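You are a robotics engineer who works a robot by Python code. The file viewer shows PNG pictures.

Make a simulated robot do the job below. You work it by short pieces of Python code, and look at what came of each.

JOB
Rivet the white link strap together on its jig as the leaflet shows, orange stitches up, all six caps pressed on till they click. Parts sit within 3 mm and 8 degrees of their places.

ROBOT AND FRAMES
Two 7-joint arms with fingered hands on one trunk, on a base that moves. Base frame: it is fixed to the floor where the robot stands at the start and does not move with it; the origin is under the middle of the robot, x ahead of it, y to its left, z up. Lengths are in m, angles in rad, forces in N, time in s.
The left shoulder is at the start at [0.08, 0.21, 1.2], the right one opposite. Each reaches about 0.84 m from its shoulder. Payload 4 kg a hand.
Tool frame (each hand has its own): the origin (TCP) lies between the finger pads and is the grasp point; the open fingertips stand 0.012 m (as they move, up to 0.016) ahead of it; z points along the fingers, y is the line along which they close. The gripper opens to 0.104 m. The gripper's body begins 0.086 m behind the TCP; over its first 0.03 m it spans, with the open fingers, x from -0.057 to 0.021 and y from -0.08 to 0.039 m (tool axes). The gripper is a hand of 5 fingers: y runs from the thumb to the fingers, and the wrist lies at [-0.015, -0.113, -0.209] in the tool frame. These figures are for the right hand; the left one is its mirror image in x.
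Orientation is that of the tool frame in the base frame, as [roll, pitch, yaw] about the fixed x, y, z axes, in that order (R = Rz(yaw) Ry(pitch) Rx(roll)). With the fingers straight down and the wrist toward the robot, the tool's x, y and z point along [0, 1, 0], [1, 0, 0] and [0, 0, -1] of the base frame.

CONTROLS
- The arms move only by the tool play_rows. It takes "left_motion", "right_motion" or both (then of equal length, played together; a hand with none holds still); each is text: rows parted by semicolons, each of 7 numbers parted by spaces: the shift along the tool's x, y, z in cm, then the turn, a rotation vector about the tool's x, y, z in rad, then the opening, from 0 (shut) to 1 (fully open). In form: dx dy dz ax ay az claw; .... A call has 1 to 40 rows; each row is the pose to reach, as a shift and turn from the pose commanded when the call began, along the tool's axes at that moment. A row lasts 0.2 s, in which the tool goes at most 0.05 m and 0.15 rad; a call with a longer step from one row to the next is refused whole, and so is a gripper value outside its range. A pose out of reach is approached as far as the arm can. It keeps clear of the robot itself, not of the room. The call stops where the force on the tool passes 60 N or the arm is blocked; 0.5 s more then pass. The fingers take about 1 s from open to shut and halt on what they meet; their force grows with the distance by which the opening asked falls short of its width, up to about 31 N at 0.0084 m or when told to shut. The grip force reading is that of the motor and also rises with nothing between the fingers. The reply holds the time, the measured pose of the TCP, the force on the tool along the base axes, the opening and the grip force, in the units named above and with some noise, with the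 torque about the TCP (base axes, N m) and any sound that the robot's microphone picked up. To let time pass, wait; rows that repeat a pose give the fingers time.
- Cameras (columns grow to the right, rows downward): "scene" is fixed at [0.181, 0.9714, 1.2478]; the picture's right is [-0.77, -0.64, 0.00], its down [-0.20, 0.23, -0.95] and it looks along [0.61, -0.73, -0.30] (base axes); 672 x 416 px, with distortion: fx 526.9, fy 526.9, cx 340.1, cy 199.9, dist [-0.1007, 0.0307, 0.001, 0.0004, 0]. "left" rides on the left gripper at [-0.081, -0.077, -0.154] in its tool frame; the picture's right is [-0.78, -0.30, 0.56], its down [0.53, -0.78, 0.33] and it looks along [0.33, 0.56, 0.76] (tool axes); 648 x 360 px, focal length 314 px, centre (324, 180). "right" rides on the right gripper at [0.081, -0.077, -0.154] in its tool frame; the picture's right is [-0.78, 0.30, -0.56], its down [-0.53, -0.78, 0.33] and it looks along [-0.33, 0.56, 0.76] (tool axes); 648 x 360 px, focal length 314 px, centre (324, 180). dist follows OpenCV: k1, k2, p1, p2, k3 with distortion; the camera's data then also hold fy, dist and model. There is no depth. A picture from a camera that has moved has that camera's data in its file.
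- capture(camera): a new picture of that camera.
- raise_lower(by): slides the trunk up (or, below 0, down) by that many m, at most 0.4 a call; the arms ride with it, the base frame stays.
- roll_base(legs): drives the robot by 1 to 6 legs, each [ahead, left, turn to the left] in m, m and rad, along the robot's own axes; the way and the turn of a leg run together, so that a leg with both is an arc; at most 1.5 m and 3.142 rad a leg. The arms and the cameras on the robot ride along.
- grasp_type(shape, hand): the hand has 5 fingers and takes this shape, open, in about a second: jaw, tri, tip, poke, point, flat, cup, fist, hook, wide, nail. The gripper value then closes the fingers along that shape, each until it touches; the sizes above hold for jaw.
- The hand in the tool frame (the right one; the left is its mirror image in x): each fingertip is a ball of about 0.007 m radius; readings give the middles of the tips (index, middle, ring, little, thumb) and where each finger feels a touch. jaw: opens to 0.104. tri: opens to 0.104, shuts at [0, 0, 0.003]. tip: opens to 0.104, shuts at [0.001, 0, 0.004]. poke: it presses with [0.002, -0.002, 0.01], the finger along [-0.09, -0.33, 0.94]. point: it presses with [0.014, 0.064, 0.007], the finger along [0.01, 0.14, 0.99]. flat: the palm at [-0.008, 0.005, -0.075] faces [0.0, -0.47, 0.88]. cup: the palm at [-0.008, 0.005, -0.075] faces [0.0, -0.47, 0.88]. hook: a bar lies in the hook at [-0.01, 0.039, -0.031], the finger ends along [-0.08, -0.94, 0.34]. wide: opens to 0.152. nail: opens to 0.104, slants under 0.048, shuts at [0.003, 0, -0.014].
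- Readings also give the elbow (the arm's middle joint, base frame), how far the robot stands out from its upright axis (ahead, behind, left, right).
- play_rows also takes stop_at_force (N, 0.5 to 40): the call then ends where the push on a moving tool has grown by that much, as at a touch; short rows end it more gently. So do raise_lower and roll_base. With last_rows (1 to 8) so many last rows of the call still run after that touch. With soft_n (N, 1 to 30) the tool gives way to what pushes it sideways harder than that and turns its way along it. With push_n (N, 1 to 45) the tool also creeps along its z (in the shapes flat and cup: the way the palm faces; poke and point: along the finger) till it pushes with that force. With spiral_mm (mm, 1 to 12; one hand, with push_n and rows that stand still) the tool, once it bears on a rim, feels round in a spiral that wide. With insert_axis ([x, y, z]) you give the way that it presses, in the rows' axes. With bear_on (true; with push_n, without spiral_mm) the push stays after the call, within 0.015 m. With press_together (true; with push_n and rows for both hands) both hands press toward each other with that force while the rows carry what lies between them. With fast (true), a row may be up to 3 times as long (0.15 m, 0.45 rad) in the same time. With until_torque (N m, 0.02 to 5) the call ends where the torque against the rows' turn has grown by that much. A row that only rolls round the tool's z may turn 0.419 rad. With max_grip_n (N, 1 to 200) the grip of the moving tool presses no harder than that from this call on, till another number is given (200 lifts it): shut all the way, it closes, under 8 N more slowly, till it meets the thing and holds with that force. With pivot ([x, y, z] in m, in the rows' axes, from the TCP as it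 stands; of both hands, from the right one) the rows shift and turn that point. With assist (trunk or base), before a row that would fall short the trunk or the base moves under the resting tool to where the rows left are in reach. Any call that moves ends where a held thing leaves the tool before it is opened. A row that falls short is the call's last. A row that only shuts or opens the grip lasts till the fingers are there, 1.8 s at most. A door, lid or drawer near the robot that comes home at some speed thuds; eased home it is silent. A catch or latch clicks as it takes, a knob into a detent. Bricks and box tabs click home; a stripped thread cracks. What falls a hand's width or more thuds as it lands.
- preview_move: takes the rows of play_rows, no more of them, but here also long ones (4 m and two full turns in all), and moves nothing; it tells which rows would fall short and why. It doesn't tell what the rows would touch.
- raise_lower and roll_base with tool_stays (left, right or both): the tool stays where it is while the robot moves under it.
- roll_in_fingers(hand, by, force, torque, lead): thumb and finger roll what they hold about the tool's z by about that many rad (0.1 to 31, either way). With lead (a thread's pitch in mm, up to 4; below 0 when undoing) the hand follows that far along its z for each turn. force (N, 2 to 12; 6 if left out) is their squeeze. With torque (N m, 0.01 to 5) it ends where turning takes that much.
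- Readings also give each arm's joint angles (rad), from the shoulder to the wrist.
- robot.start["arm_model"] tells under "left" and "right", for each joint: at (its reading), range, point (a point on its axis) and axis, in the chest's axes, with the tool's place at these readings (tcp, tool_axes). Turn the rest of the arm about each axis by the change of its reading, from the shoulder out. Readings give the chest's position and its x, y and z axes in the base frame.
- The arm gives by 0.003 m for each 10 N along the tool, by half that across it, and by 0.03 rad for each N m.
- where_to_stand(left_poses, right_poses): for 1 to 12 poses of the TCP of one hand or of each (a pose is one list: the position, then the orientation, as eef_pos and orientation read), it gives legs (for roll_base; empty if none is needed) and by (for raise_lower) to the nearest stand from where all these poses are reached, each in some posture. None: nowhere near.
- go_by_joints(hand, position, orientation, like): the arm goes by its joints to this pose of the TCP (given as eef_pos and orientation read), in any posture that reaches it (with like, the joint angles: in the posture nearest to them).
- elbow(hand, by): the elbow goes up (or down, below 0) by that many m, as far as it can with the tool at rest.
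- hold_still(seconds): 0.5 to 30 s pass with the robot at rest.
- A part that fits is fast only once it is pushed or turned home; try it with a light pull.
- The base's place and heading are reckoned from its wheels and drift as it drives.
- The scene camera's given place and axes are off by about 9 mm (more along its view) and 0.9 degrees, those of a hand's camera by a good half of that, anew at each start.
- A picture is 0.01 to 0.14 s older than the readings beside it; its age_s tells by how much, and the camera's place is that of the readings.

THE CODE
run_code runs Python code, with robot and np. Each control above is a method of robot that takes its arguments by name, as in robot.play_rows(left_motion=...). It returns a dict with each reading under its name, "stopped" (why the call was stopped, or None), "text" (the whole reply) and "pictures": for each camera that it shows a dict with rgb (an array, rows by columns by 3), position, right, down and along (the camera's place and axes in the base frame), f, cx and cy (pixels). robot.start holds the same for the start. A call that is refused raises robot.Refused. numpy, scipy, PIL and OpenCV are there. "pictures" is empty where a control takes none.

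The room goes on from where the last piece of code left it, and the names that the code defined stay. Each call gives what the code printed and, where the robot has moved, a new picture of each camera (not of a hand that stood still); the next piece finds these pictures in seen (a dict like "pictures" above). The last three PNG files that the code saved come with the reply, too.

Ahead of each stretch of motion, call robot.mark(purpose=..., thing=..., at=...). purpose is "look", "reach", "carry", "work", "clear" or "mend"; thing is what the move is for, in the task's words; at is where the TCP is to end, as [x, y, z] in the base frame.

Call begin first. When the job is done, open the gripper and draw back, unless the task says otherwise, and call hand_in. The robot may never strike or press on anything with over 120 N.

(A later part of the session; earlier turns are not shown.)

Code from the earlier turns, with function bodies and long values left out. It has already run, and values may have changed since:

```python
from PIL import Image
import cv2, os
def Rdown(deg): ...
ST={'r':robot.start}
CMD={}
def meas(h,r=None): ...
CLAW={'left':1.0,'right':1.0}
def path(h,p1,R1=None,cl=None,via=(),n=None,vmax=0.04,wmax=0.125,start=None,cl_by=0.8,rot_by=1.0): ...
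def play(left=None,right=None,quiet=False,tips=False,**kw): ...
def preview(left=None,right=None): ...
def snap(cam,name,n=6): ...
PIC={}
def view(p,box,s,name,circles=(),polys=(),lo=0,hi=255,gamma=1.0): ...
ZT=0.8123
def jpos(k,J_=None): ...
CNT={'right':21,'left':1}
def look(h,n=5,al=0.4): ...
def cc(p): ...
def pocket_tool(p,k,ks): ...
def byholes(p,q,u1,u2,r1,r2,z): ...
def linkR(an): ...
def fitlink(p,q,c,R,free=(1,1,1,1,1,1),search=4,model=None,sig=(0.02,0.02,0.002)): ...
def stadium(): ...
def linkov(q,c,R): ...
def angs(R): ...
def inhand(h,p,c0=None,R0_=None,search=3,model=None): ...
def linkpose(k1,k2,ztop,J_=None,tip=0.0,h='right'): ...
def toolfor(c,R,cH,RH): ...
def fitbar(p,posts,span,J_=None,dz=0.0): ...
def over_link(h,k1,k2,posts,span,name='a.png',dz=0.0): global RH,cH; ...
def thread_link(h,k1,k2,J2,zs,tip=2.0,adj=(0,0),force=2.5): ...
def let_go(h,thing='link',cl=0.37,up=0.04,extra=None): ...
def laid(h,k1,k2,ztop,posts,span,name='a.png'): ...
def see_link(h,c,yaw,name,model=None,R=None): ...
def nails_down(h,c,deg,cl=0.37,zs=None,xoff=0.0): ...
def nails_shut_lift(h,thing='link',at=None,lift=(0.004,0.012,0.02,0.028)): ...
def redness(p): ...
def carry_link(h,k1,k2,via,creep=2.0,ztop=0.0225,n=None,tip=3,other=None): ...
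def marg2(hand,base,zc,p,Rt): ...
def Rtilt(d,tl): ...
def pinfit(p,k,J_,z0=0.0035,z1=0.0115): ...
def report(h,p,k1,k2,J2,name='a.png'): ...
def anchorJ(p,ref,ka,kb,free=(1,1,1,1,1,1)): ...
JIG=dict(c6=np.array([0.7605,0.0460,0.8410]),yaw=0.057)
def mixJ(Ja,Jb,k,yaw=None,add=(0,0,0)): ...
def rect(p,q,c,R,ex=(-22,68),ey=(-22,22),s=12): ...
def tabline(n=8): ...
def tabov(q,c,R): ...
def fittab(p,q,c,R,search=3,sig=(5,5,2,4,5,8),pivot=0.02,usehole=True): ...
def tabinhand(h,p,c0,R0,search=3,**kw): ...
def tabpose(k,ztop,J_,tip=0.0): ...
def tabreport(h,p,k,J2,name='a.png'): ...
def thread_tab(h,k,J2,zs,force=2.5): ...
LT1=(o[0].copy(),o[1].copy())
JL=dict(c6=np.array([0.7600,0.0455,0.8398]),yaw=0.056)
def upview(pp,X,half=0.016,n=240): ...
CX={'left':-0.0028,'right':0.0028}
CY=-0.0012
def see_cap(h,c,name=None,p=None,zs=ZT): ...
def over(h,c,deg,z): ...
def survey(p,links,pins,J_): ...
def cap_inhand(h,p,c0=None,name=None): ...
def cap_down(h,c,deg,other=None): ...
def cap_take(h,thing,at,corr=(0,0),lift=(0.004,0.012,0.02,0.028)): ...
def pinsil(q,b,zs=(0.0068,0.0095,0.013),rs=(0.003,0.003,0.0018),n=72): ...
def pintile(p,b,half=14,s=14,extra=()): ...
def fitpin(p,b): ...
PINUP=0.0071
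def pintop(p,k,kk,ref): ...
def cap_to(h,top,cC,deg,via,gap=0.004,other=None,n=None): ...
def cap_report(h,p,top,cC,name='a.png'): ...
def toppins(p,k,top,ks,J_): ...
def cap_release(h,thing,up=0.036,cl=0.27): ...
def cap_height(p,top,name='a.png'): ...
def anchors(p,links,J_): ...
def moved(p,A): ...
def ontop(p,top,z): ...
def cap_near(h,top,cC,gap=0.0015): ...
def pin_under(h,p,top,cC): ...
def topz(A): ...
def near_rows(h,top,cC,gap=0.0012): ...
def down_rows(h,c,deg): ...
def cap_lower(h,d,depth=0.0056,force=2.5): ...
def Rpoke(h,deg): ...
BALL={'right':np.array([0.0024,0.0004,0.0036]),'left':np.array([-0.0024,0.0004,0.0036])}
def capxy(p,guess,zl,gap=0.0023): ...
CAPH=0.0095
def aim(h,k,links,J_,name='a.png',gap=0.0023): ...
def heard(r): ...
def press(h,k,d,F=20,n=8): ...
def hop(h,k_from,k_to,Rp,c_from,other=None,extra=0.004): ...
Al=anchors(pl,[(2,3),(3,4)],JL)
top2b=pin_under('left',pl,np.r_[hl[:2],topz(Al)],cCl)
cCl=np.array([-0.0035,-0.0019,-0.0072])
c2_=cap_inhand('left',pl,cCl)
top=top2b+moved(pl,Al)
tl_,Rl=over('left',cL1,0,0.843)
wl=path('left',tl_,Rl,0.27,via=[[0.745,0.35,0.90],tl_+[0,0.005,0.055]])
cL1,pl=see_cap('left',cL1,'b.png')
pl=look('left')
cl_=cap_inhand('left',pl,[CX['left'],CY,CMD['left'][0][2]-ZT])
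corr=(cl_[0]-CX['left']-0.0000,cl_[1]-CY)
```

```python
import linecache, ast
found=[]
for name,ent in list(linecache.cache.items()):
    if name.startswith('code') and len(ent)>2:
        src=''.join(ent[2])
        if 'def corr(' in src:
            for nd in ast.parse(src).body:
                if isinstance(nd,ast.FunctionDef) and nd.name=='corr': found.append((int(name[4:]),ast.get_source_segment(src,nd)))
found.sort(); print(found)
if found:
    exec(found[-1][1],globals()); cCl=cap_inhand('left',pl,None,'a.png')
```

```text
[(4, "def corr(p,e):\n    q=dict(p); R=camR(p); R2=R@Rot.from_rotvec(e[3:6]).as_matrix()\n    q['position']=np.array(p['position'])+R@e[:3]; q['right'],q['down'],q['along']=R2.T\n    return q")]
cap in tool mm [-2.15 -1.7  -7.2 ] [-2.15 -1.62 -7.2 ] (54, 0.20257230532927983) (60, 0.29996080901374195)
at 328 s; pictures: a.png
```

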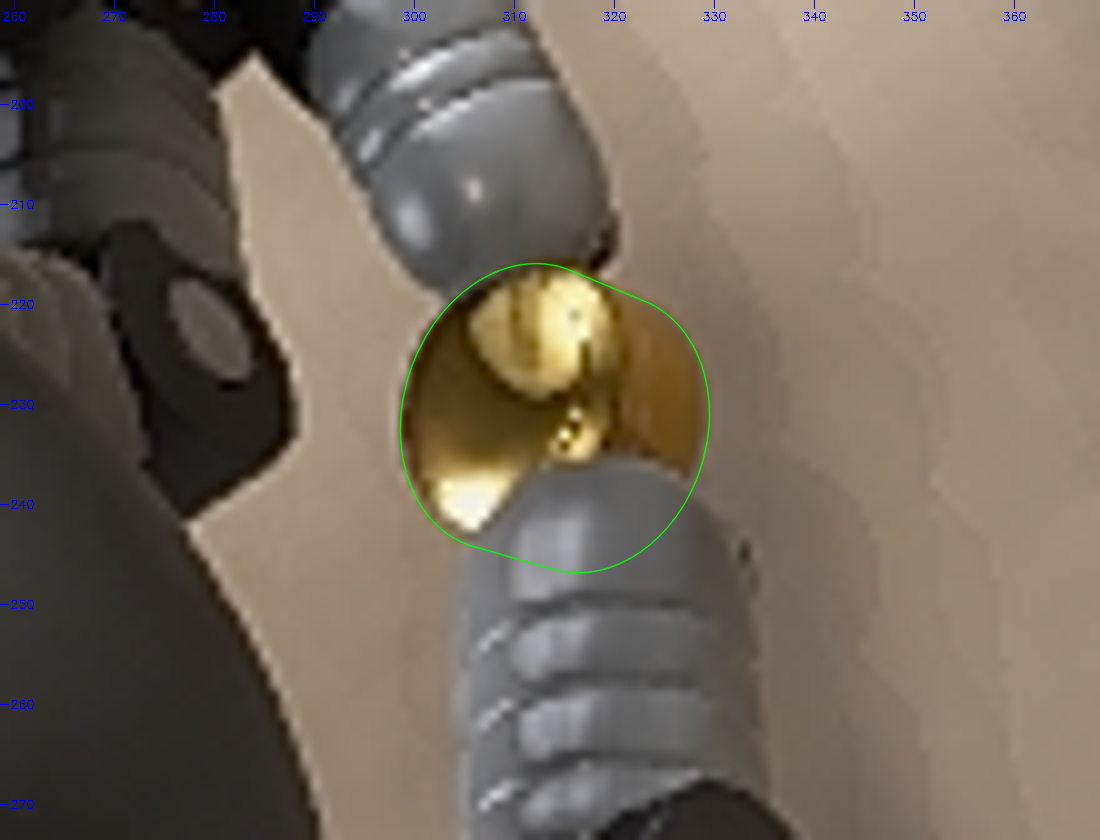

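```python
top3=np.array([0.7497,0.2248,0.8542]); Rl=Rdown(-20); t=top3+[0,0,0.0105]-Rl@cCl
wl=path('left',t,Rl,0.0,via=[[0.737,0.46,0.90],[0.745,0.33,0.90],t+[0,0,0.04]],rot_by=0.9); print(np.array([x[0] for x in wl]).round(3))
play(left=wl+wl[-1:])
pl=look('left'); cCl=cap_inhand('left',pl,cCl); Al=anchors(pl,[(3,4),(4,5)],JL); hl=Al[(3,4)][0]+Al[(3,4)][1]@[0.03,0,0]; print('hole',hl)
top3b=pin_under('left',pl,np.r_[hl[:2],topz(Al)],cCl); dl=cap_report('left',pl,top3b,cCl,'a.png')
```

```text
[[0.735 0.454 0.839]
 [0.737 0.443 0.86 ]
 [0.739 0.419 0.876]
 [0.741 0.386 0.886]
 [0.744 0.35  0.891]
 [0.746 0.314 0.892]
 [0.748 0.28  0.889]
 [0.75  0.251 0.883]
 [0.752 0.232 0.871]
 [0.752 0.226 0.857]]
t 330.8 stopped None {'left_touch': [[-0.0028, 0.007, -0.0131], None, None, None, [-0.0016, -0.0091, -0.0158]]}
  left [0.7528 0.2247 0.8557] dir -19.81 z [-0.004 -0.002 -1.   ] F [0.2, 0.5, -0.3] gap 0.0119 g 3.5 q [ 0.8   0.78 -1.45  1.92  0.51 -1.33  0.51] el [0.4809, 0.5012, 0.9577]
cap in tool mm [-1.99 -2.05 -7.2 ] [-2.05 -1.93 -7.2 ] (54, 0.386220121311246) (58, 0.30046803157541246)
link (3, 4) [0.7517 0.1965 0.844 ] yaw 93.44 pitch 0.36 roll 0.36 (22, 0.07838753776519525)
link (4, 5) [0.7543 0.1368 0.8479] yaw 92.53 pitch -0.10 roll 0.26 (28, 0.041385418549737096)
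hole [0.7499 0.2264 0.8442]
pin [0.7489 0.226  0.8548] 29 0.12
pin top from cap bottom (base mm) [-1.18  1.8  -9.31]
at 331 s; pictures: scene, left, a.png
```

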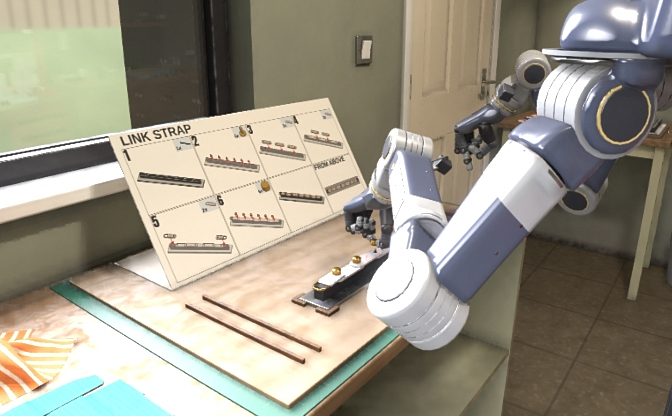

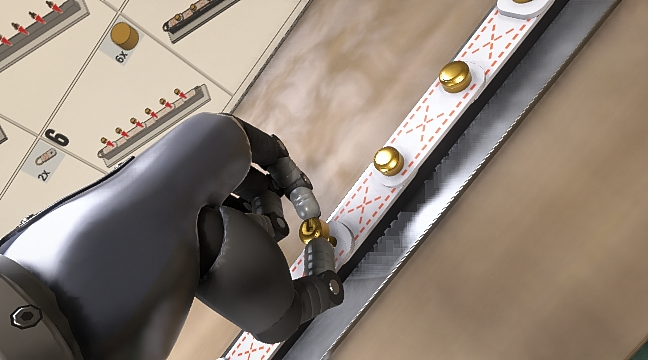

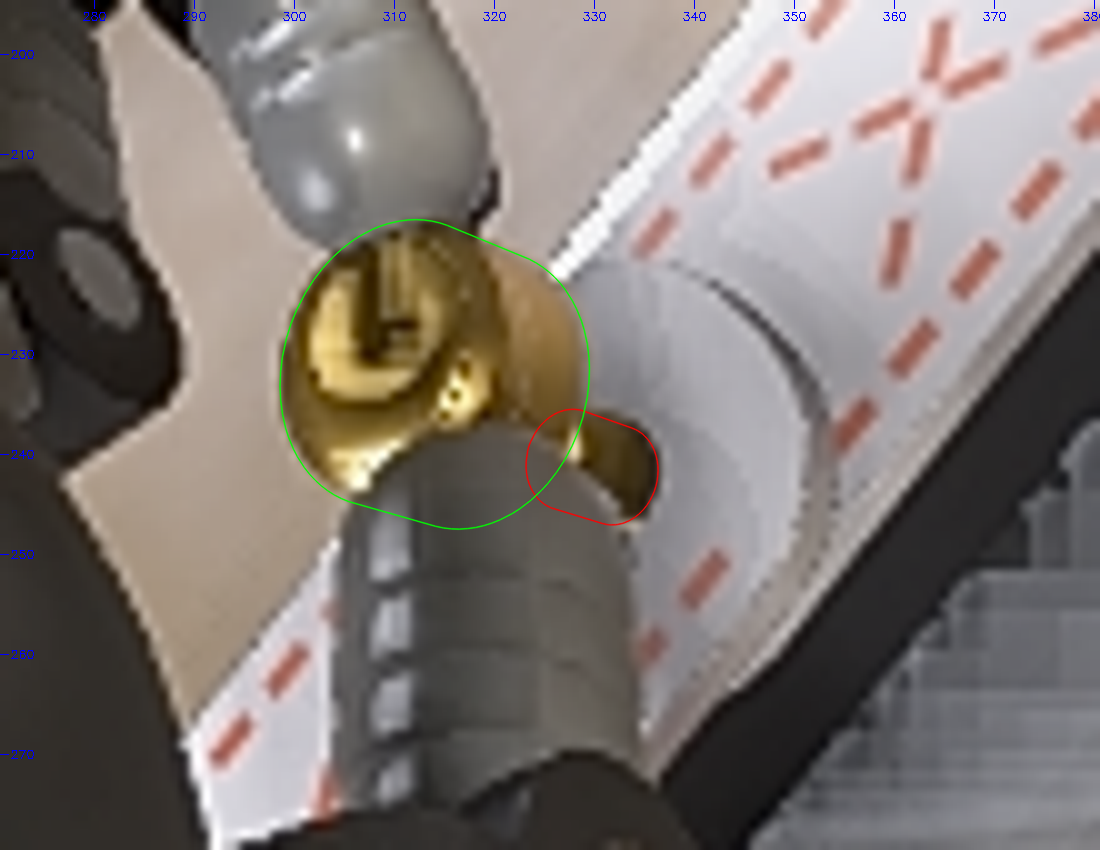

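```python
top3b=top3b+[0.0002,0.0,0]
play(left=near_rows('left',top3b,cCl,gap=0.0015))
pl=look('left'); c2_=cap_inhand('left',pl,cCl); top=top3b+moved(pl,Al); d=cap_report('left',pl,top,c2_,'b.png')
if np.linalg.norm(d[:2])<0.0016:
    r=cap_lower('left',np.array([d[0]*0.8-0.0003,d[1]*0.8,min(d[2],0)]))
    pl=look('left'); c2_=cap_inhand('left',pl,cCl); top=top3b+moved(pl,Al); d=cap_report('left',pl,top,c2_)
```

```text
step [-0.98  1.8  -7.81]
t 331.8 stopped None {'left_touch': [[-0.0034, 0.0068, -0.0135], None, None, None, [-0.0014, -0.0095, -0.0156]]}
  left [0.7535 0.2264 0.8477] dir -19.81 z [-0.004 -0.002 -1.   ] F [0.6, 1.2, 0.0] gap 0.0119 g 3.2 q [ 0.83  0.76 -1.48  1.92  0.5  -1.31  0.5 ] el [0.4788, 0.5001, 0.9521]
cap in tool mm [-2.11 -2.06 -7.2 ] [-2.11 -1.94 -7.2 ] (51, 0.3842833124478444) (57, 0.29105762757220127)
anchors moved [[0.29, -1.69, -0.72], [0.64, -1.63, -1.22]]
pin top from cap bottom (base mm) [-0.27 -1.39 -1.99]
t 333.6 stopped None {'left_touch': [[-0.0027, 0.0067, -0.0129], None, None, None, [-0.0039, -0.0088, -0.015]]}
  left [0.751  0.2271 0.841 ] dir -19.81 z [-0.004 -0.002 -1.   ] F [0.1, -0.7, 1.5] gap 0.0122 g 2.8 q [ 0.84  0.75 -1.5   1.91  0.48 -1.29  0.51] el [0.4725, 0.5003, 0.9521]
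    [[-0.0022, 0.0119, -0.0137], [0.0085, -0.0037, -0.0537], [0.0246, -0.0061, -0.0605], [0.0361, -0.0068, -0.068], [-0.003, -0.0148, -0.0139]]
went down 7.6 of 7.6 mm
cap in tool mm [-1.52 -1.05 -7.2 ] [-1.61 -0.94 -7.2 ] (60, 0.20307634697450644) (59, 0.10593423756969277)
anchors moved [[1.53, -1.41, -1.4], [1.64, -1.35, -1.51]]
pin top from cap bottom (base mm) [ 0.3  -0.29  5.09]
at 334 s; pictures: scene, left, b.png, a.png
```

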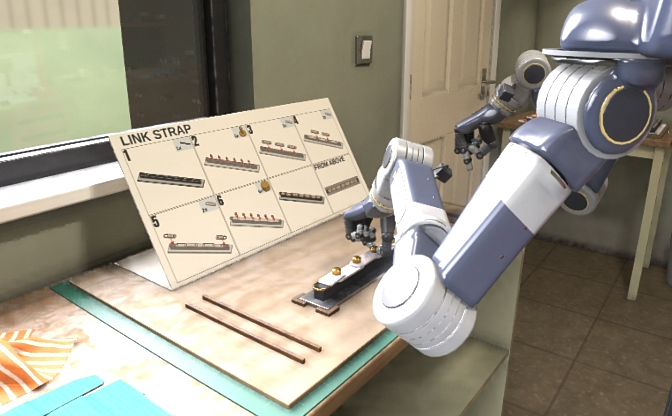

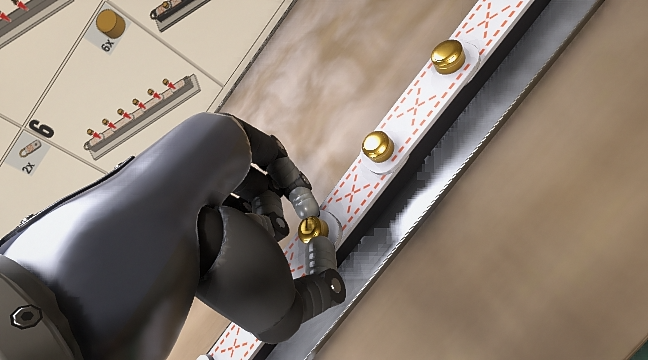

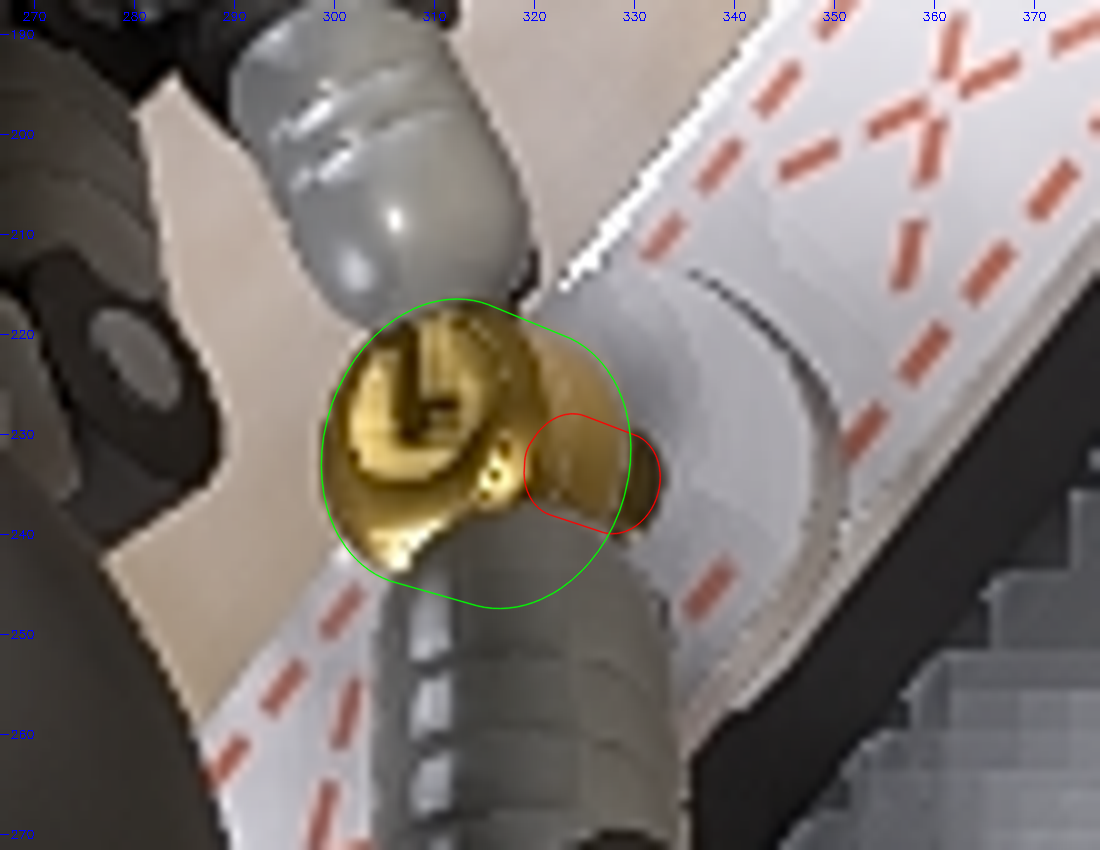

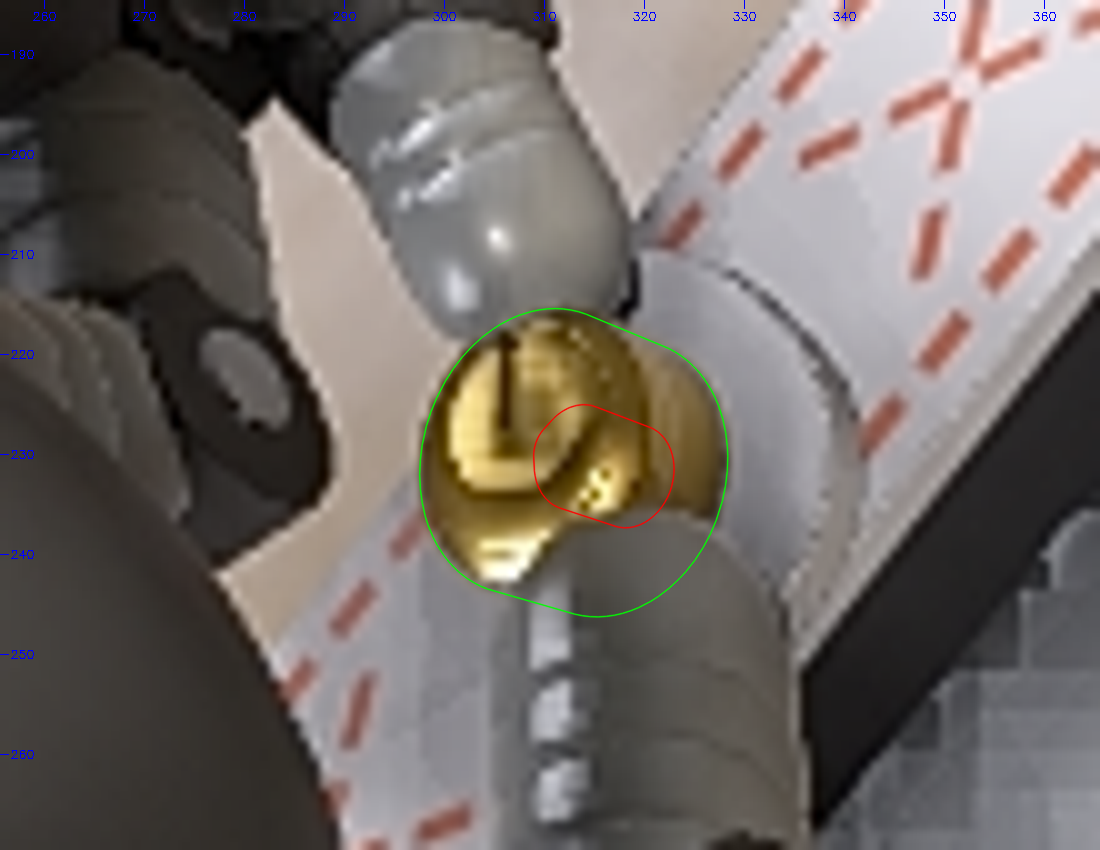

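```python
cap_release('left','cap on post 3',up=0.046)
pl=look('left'); top=top3b+moved(pl,Al); c3=cap_height(pl,top,'b.png')
robot.mark(purpose='reach',thing='cap on post 3',at=[0.75,0.225,0.875])
r=robot.grasp_type(shape='poke',hand='left'); ST['r']=r; CLAW['left']=1.0
c3=np.array([top[0],top[1],top[2]-PINUP+0.0025])
Rpl=Rpoke('left',-15); t=c3+[0,0,CAPH+0.007+0.006]-Rpl@BALL['left']
w=path('left',t,Rpl,1.0,via=[t+[0,0,0.012]],n=6); print(t,preview(left=w+[(t-[0,0,0.02],Rpl,1.0)]))
play(left=w+w[-1:],tips=True)
pl,Al,c,d=aim('left',3,[(3,4),(4,5)],JL)
```

```text
t 335.9 stopped None {}
  left [0.7523 0.2279 0.888 ] dir -19.81 z [-0.004 -0.002 -1.   ] F [0.3, 0.5, 0.9] gap 0.0281 g 0.1 q [ 0.76  0.84 -1.37  1.96  0.58 -1.42  0.53] el [0.4985, 0.5049, 0.9716]
anchors moved [[0.34, -1.52, -0.79], [0.6, -1.43, -1.08]]
cap: gap under it 2.42 mm, sideways 0.37 mm (72, 0.10529088324474739)
[0.7487 0.2275 0.8748] every row is in reach
left fingertips at the last pose, as now bent (base frame): [[0.754, 0.224, 0.852], [0.734, 0.245, 0.894], [0.733, 0.262, 0.896], [0.733, 0.276, 0.901], [0.735, 0.224, 0.892]]
t 339.1 stopped None {}
  left [0.7484 0.2268 0.8751] dir -13.68 z [ 0.296 -0.169 -0.94 ] F [-1.0, -1.0, -0.1] gap 0.0002 g 0.0 q [ 1.28  0.55 -1.8   2.1   0.19 -0.99  0.54] el [0.3802, 0.489, 0.9174]
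    [[-0.0019, 0.0003, 0.0025], [0.0093, -0.0044, -0.0478], [0.0251, -0.0073, -0.0546], [0.0388, -0.0091, -0.0624], [-0.0061, -0.0029, -0.0405]]
link (3, 4) [0.753  0.1949 0.8436] yaw 93.14 pitch 0.08 roll 0.32 (27, 0.14044729183746085)
link (4, 5) [0.7567 0.1351 0.8463] yaw 92.36 pitch -0.38 roll -0.05 (27, 0.05778617490649651)
cap [0.7507 0.2248 0.849 ] (65, 0.19902945343489908)
hole [0.7514 0.2248 0.8437] cap top from fingertip (mm) [ 1.5  0.6 -6.3]
at 339 s; pictures: scene, left, b.png, a.png
```

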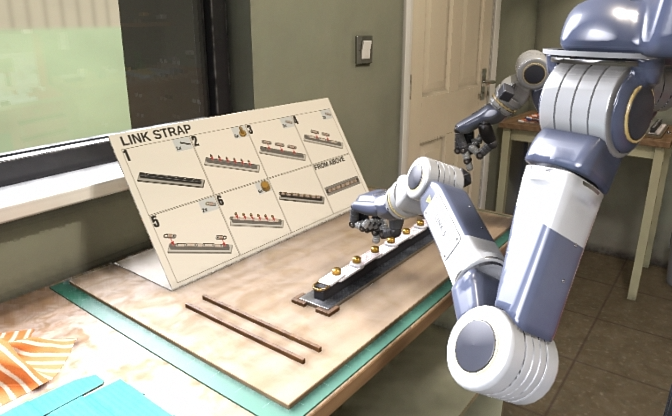

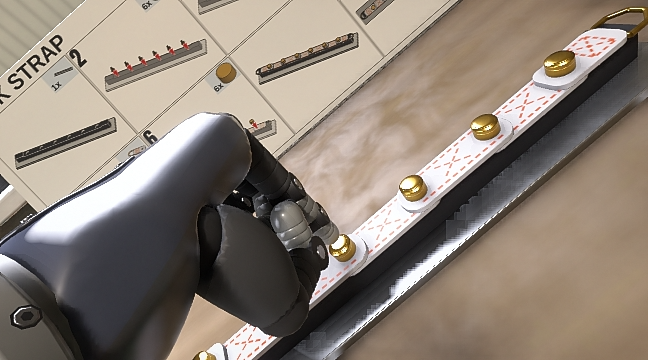

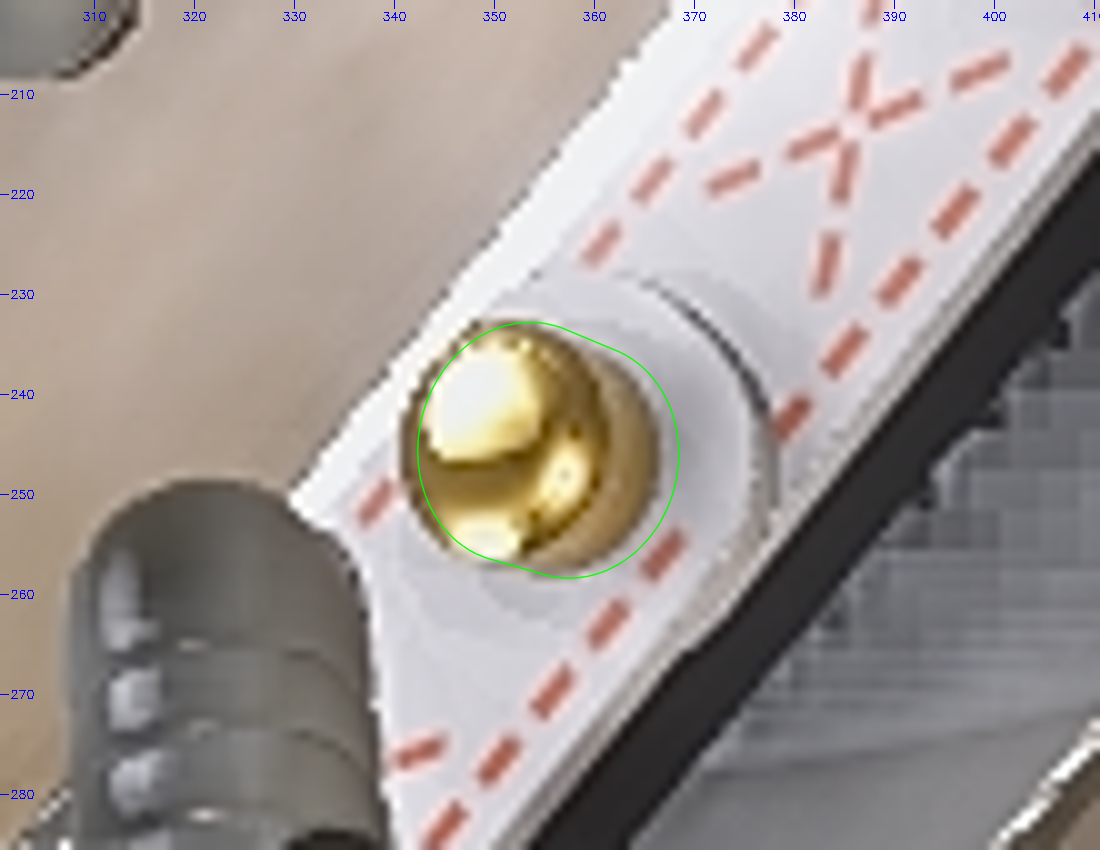

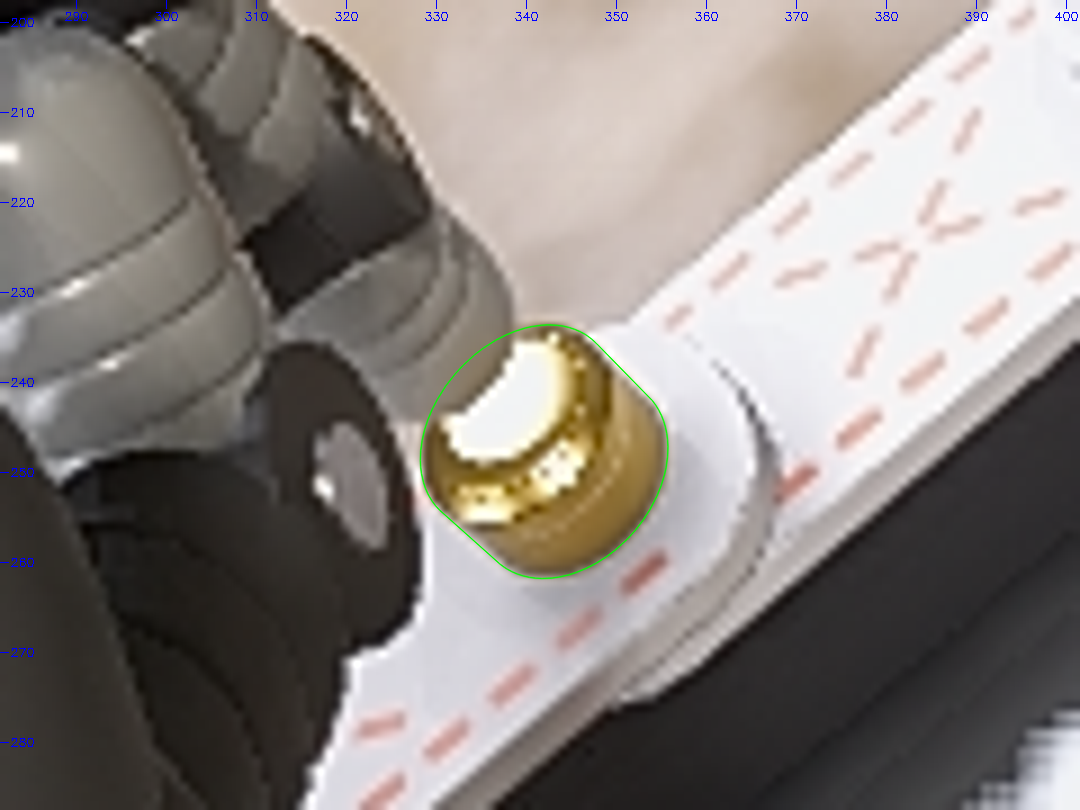

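```python
r=press('left',3,d)
if 'snap' in r['text']:
    hop('left',3,2,Rpl,c,extra=0.008)
    pl,Al,c,d=aim('left',2,[(2,3),(3,4)],JL,gap=0.0028)
```

```text
t 341.9 stopped None {'left_touch': [[-0.0017, 0.0044, 0.0104], None, None, None, None]}
  left [0.7485 0.229  0.8667] dir -13.63 z [ 0.312 -0.179 -0.933] F [0.4, 1.0, 21.9] gap 0.0002 g 0.1 q [ 1.34  0.55 -1.87  2.08  0.17 -0.91  0.54] el [0.3686, 0.4916, 0.9206]
    [[-0.0016, 0.0022, 0.0024], [0.0093, -0.0044, -0.0478], [0.0251, -0.0073, -0.0546], [0.0388, -0.0091, -0.0624], [-0.0061, -0.0029, -0.0405]]
['heard: snap'] [-0.06, -0.12, 0.03]
t 343.6 stopped None {}
  left [0.7485 0.2875 0.8719] dir -13.70 z [ 0.295 -0.168 -0.941] F [0.2, 0.0, 0.0] gap 0.0002 g 0.0 q [ 1.48  0.72 -1.85  2.09  0.43 -0.84  0.43] el [0.3465, 0.533, 0.9511]
off its aim (mm) [  2.   -0.2 -10.6]
link (2, 3) [0.7486 0.2551 0.8478] yaw 93.11 pitch -0.32 roll 0.24 (25, 0.10683258840715837)
link (3, 4) [0.7533 0.1947 0.8438] yaw 93.62 pitch 0.04 roll 0.20 (21, 0.058224664029040696)
cap [0.747  0.284  0.8503] (68, 0.2184796339292141)
hole [0.747  0.2851 0.8476] cap top from fingertip (mm) [-2.3 -0.6 -1.9]
at 344 s; pictures: scene, left, a.png
```

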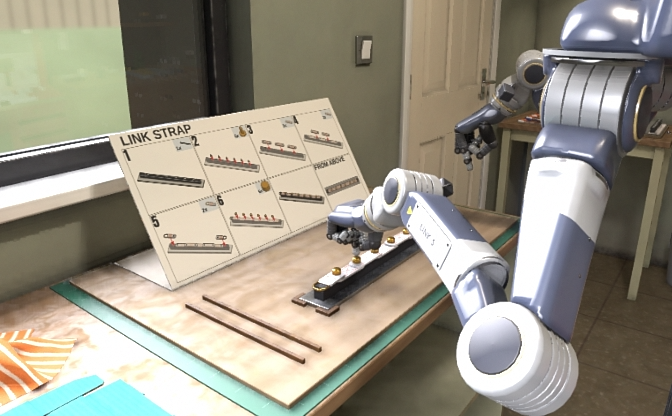

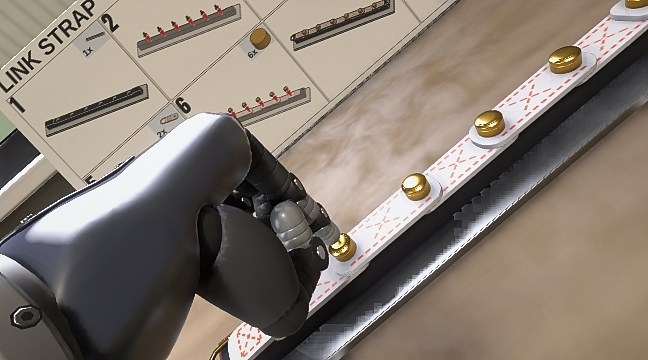

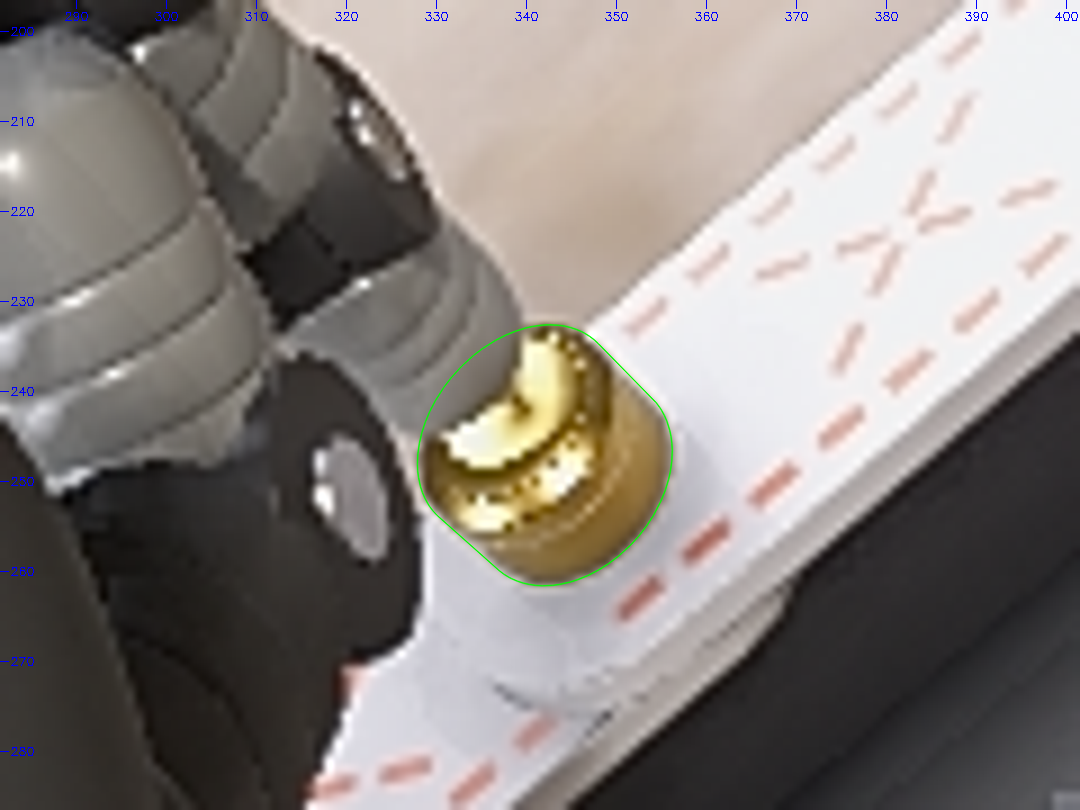

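```python
r=press('left',2,d*[0.85,1,1])
if 'snap' in r['text']:
    hop('left',2,1,Rpl,c+[-0.001,0,0],extra=0.008)
    pl,Al,c,d=aim('left',1,[(1,2),(2,3)],JL,gap=0.0025)
```

```text
t 346.4 stopped None {'left_touch': [[-0.0005, 0.0021, 0.0091], None, None, None, None]}
  left [0.745  0.2863 0.8651] dir -13.77 z [ 0.31  -0.176 -0.934] F [-1.4, 0.7, 20.9] gap 0.0002 g 0.1 q [ 1.52  0.7  -1.9   2.08  0.4  -0.79  0.43] el [0.3425, 0.5291, 0.9496]
    [[-0.0018, -0.0005, 0.0027], [0.0093, -0.0044, -0.0478], [0.0251, -0.0073, -0.0546], [0.0388, -0.0091, -0.0624], [-0.0061, -0.0029, -0.0405]]
['heard: snap'] [-0.02, -0.11, 0.02]
t 348.1 stopped None {}
  left [0.7449 0.3483 0.8728] dir -13.76 z [ 0.294 -0.171 -0.94 ] F [0.6, -0.9, -0.4] gap 0.0002 g 0.1 q [ 1.6   0.9  -1.85  2.05  0.7  -0.69  0.29] el [0.3195, 0.5676, 0.9926]
off its aim (mm) [  3.1   1.4 -11. ]
link (1, 2) [0.7438 0.315  0.8444] yaw 93.64 pitch -0.52 roll 0.29 (23, 0.09862957729495747)
link (2, 3) [0.7486 0.2563 0.8471] yaw 92.98 pitch -0.02 roll 0.09 (28, 0.07206480060713716)
cap [0.7424 0.3446 0.85  ] (66, 0.20080864734868226)
hole [0.7419 0.345  0.8442] cap top from fingertip (mm) [-3.4 -0.6 -2.9]
at 348 s; pictures: scene, left, a.png
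```

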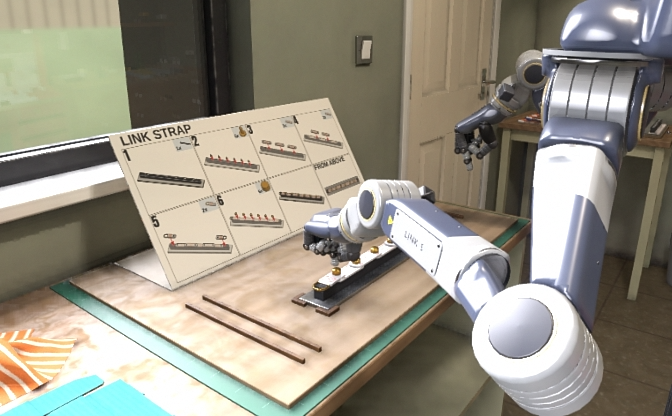

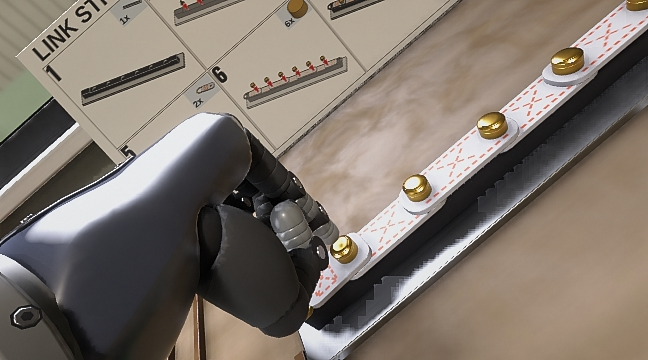

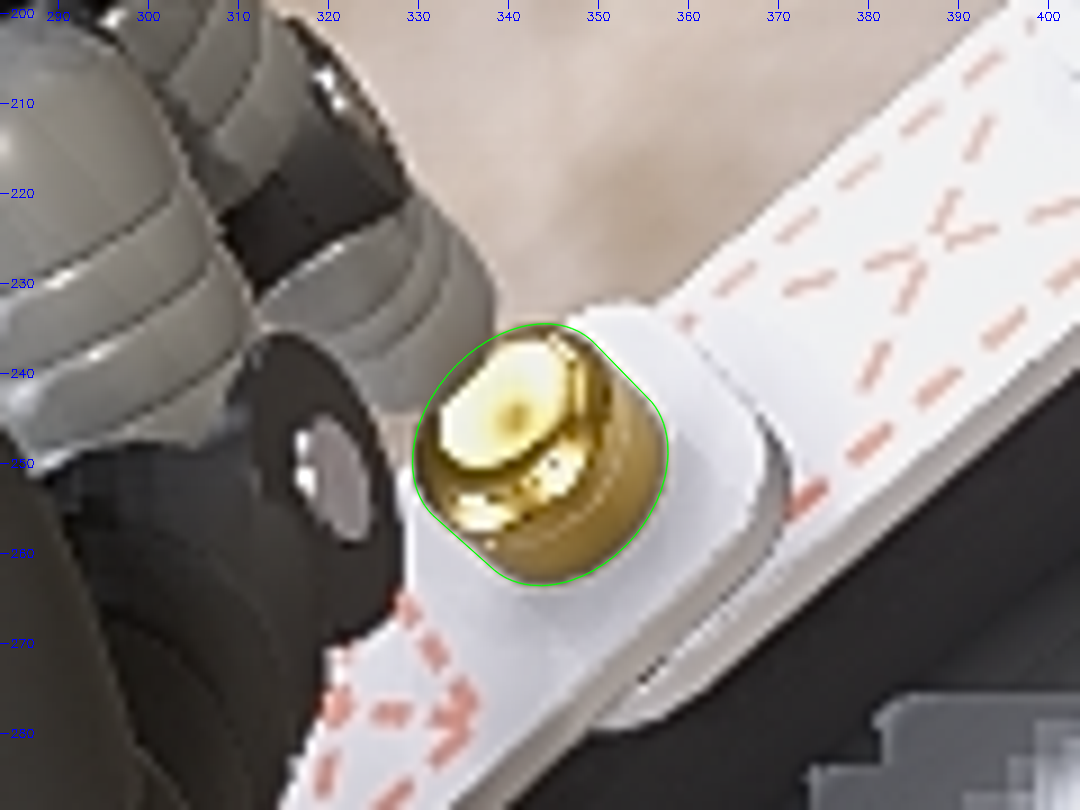

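```python
pp=[PIC['L%d'%n] for n in range(CNT['left']-14,CNT['left']) if abs(PIC['L%d'%n]['cmd'][0][1]-0.455)<0.006 and abs(PIC['L%d'%n]['cmd'][0][0]-0.737)<0.006]
yaws=[]
for x in pp:
    o=fittab(x,cc(x),*LT1,search=3,usehole=False); yaws.append(np.degrees(np.arctan2(o[1][1,0],o[1][0,0]))); print(o[0],angs(o[1]),o[2:])
if abs(np.median(yaws)-93.3)<4:
    r=press('left',1,d*[0.85,1,1])
```

```text
[0.7451 0.345  0.8448] yaw 97.97 pitch 0.96 roll -2.84 (11, 37, 0.074)
[0.744  0.3446 0.8443] yaw 97.80 pitch 1.33 roll -0.66 (11, 43, 0.098)
[0.7433 0.3453 0.8471] yaw 97.41 pitch 1.37 roll -0.80 (11, 45, 0.064)
at 348 s; pictures: none, as the robot has not moved
```

```python
ims=[]
for x in (pp[0],pp[2],pl):
    q=cc(x); o=fitlink(x,q,*linkpose(1,2,0.0033,JL),search=3); hl=o[0]+o[1]@[0.03,0,0.0034]; print(o[0],angs(o[1]),o[2:])
    im=rect(x,q,hl,linkR(0.056+np.pi/2),ex=(-60,70),ey=(-20,20),s=9)
    for y in (-13,0,13): cv2.line(im,(0,int((20-y)*9)),(im.shape[1],int((20-y)*9)),(0,200,0),1)
    ims.append(im)
Image.fromarray(np.vstack(ims)).save('a.png')
pr=look('right',n=10); q=cc(pr); o=fittab(pr,q,*tabpose(6,0.0066,JIG),search=3,usehole=False); print('tab6',o[0],angs(o[1]),o[2:]); Ar=anchors(pr,[(5,6),(4,5)],JIG)
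im=rect(pr,q,Ar[(5,6)][0]+Ar[(5,6)][1]@[-0.03,0,0.0034],linkR(0.056-np.pi/2),ex=(-60,70),ey=(-20,20),s=9)
for y in (-13,0,13): cv2.line(im,(0,int((20-y)*9)),(im.shape[1],int((20-y)*9)),(0,200,0),1)
Image.fromarray(im).save('b.png')
```

```text
[0.7447 0.3152 0.8425] yaw 93.72 pitch -0.51 roll 0.70 (21, 0.0920471997035861)
[0.7432 0.3153 0.8439] yaw 93.68 pitch -0.39 roll 0.02 (22, 0.12591971486664022)
[0.7438 0.315  0.8444] yaw 93.64 pitch -0.52 roll 0.29 (23, 0.09862957729495747)
tab6 [0.7601 0.0461 0.8477] yaw -87.93 pitch 0.83 roll 0.27 (11, 15, 0.063)
link (5, 6) [0.7591 0.0756 0.8443] yaw 93.27 pitch -0.31 roll 1.13 (25, 0.09754023993191652)
link (4, 5) [0.7558 0.1362 0.8465] yaw 93.09 pitch 0.65 roll 0.65 (29, 0.060448008334901715)
at 348 s; pictures: a.png, b.png
```

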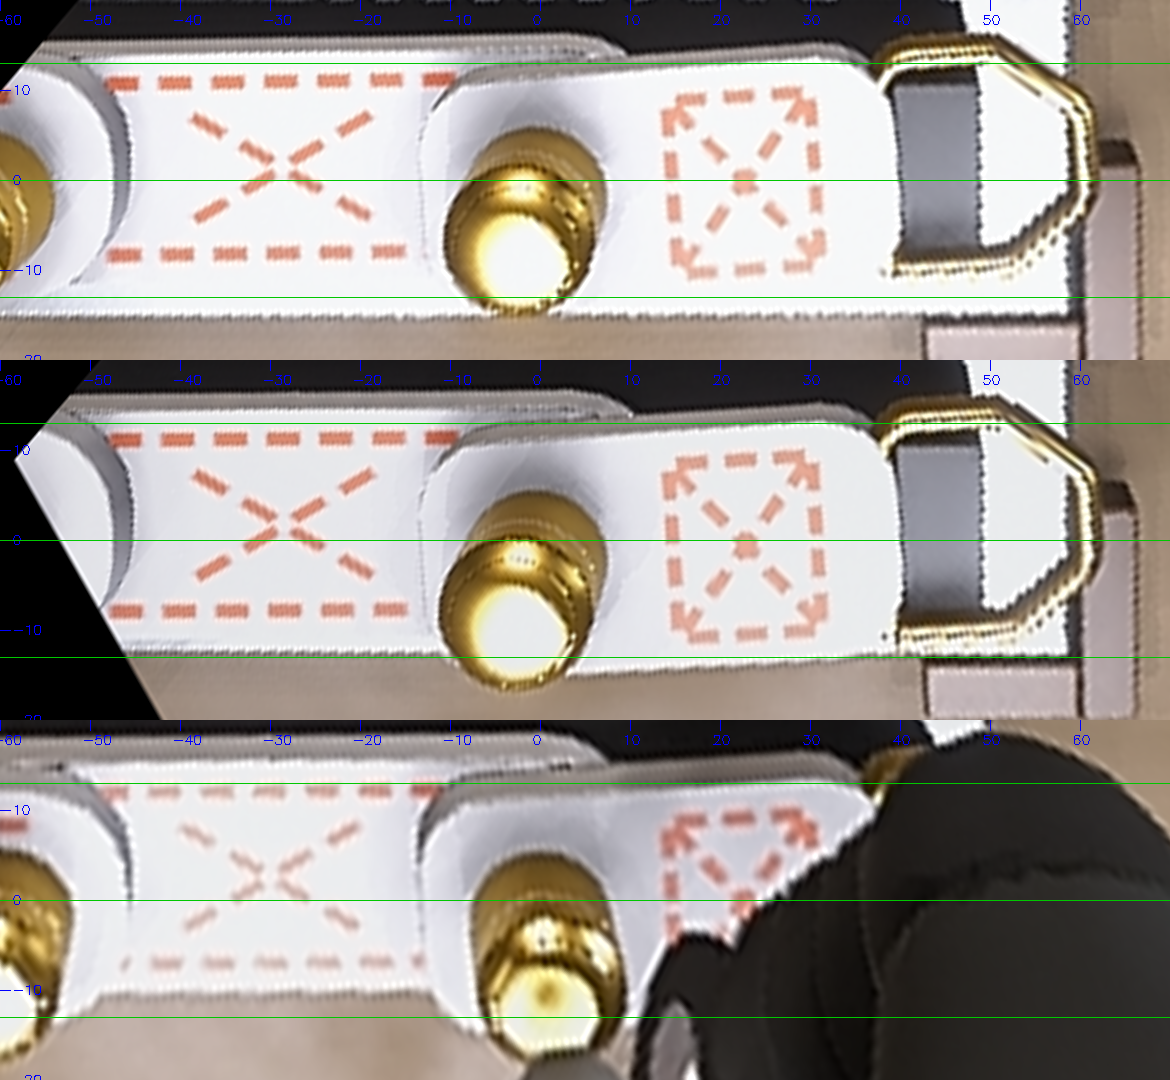

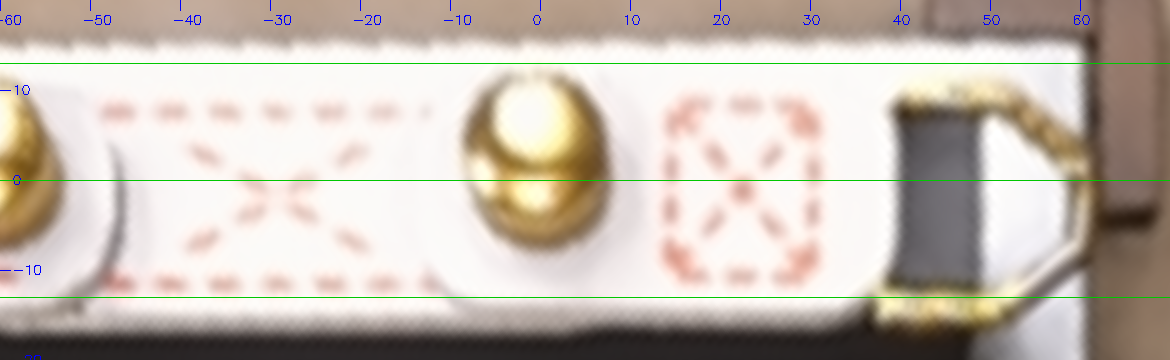

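```python
r=press('left',1,d*[0.85,1,1])
```

```text
t 350.9 stopped None {'left_touch': [[-0.0004, 0.0043, 0.0097], None, None, None, None]}
  left [0.7427 0.3465 0.8653] dir -13.81 z [ 0.311 -0.174 -0.934] F [0.7, 1.0, 19.0] gap 0.0002 g 0.0 q [ 1.64  0.88 -1.9   2.04  0.68 -0.64  0.27] el [0.3102, 0.5605, 0.9854]
    [[-0.0015, 0.0016, 0.0038], [0.0093, -0.0044, -0.0478], [0.0251, -0.0073, -0.0546], [0.0388, -0.0091, -0.0624], [-0.0061, -0.0029, -0.0405]]
['heard: snap'] [-0.02, -0.08, 0.02]
at 351 s; pictures: scene, left
```

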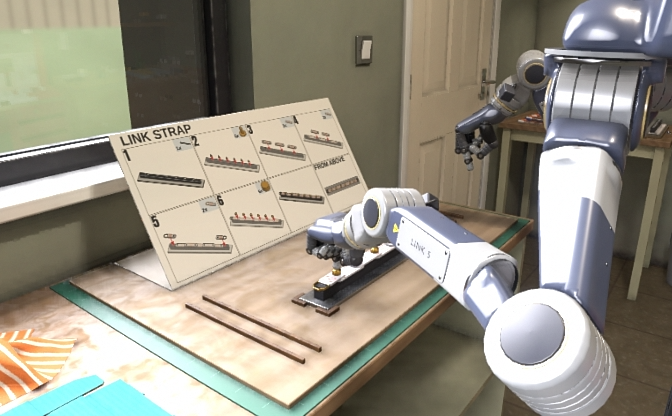

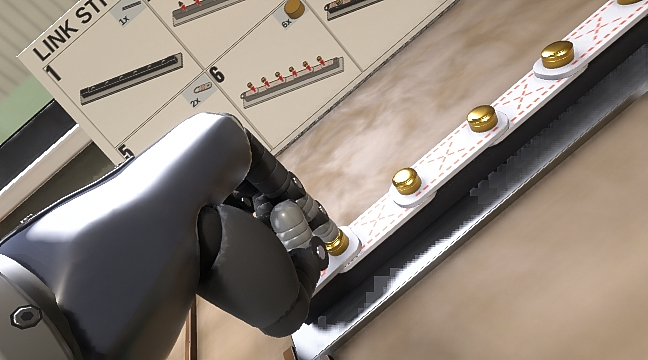

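```python
tl_=np.array([0.70,0.43,0.98]); robot.mark(purpose='clear',thing='link strap',at=[0.70,0.43,0.97])
wl=path('left',tl_,Rdown(-5),CLAW['left'],via=[CMD['left'][0]+[0,0,0.07]],n=7); play(left=wl+wl[-1:]); CMD['left']=meas('left')
pl=look('left',n=10); pr=look('right',n=10)
for h,x,links,tk in (('left',pl,[(1,2),(2,3),(3,4)],1),('right',pr,[(5,6),(4,5)],6)):
    q=cc(x); Jh=JL if h=='left' else JIG; A_=anchors(x,links,Jh); o=fittab(x,q,*tabpose(tk,0.0066,Jh),search=3,usehole=False); print('tab',tk,o[0],angs(o[1]),o[2:])
    for kk,(c_,R_) in A_.items():
        for k in kk:
            if kk[0]%2==0 or k in (1,6):
                hl=c_+R_@[0.03 if k==kk[0] else -0.03,0,0.0034 if kk[0]%2 else 0]; print(k,end=' '); 
                try: cap_height(x,hl+[0,0,PINUP],None)
                except Exception as e: print(e)
view(pl,(330,0,648,220),4,'a.png'); view(pr,(0,0,290,240),4,'b.png')
s=snap('scene','S_c',12); view(s,(285,200,465,320),7,'c.png')
```

```text
t 352.8 stopped None {}
  left [0.7004 0.431  0.9711] dir -5.09 z [-0.014  0.    -1.   ] F [-0.6, 0.2, -0.3] gap 0.0002 g 0.0 q [ 1.46  1.29 -1.36  2.12  1.16 -1.32  0.44] el [0.3558, 0.6162, 1.087]
link (1, 2) [0.7449 0.3155 0.8444] yaw 93.25 pitch -0.78 roll 1.40 (25, 0.06666290970832733)
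link (2, 3) [0.7493 0.2566 0.8466] yaw 93.07 pitch -0.29 roll 0.67 (30, 0.05618827339327481)
link (3, 4) [0.7527 0.1958 0.8436] yaw 93.10 pitch -0.58 roll 0.80 (23, 0.09990854286295203)
tab 1 [0.7445 0.3456 0.8457] yaw 97.82 pitch 1.61 roll -1.71 (11, 29, 0.05)
1 cap: gap under it 1.80 mm, sideways -0.29 mm (72, 0.10546227281469103)
2 cap: gap under it 2.18 mm, sideways -0.31 mm (72, 0.11576386905174468)
3 cap: gap under it 1.04 mm, sideways -0.43 mm (72, 0.10949484436983811)
link (5, 6) [0.7587 0.0751 0.8454] yaw 93.23 pitch -0.14 roll 1.58 (23, 0.08360639325298536)
link (4, 5) [0.756  0.1359 0.8466] yaw 93.04 pitch 0.57 roll 0.69 (29, 0.06018524519724622)
tab 6 [0.7602 0.0459 0.8477] yaw -87.76 pitch 0.51 roll 0.04 (11, 13, 0.06)
6 cap: gap under it 0.04 mm, sideways -0.08 mm (71, 0.20055915237498206)
4 cap: gap under it 0.80 mm, sideways -0.14 mm (69, 0.1750434155549118)
5 cap: gap under it 1.66 mm, sideways -0.02 mm (72, 0.19262860186674888)
at 353 s; pictures: scene, left, a.png, b.png, c.png
```

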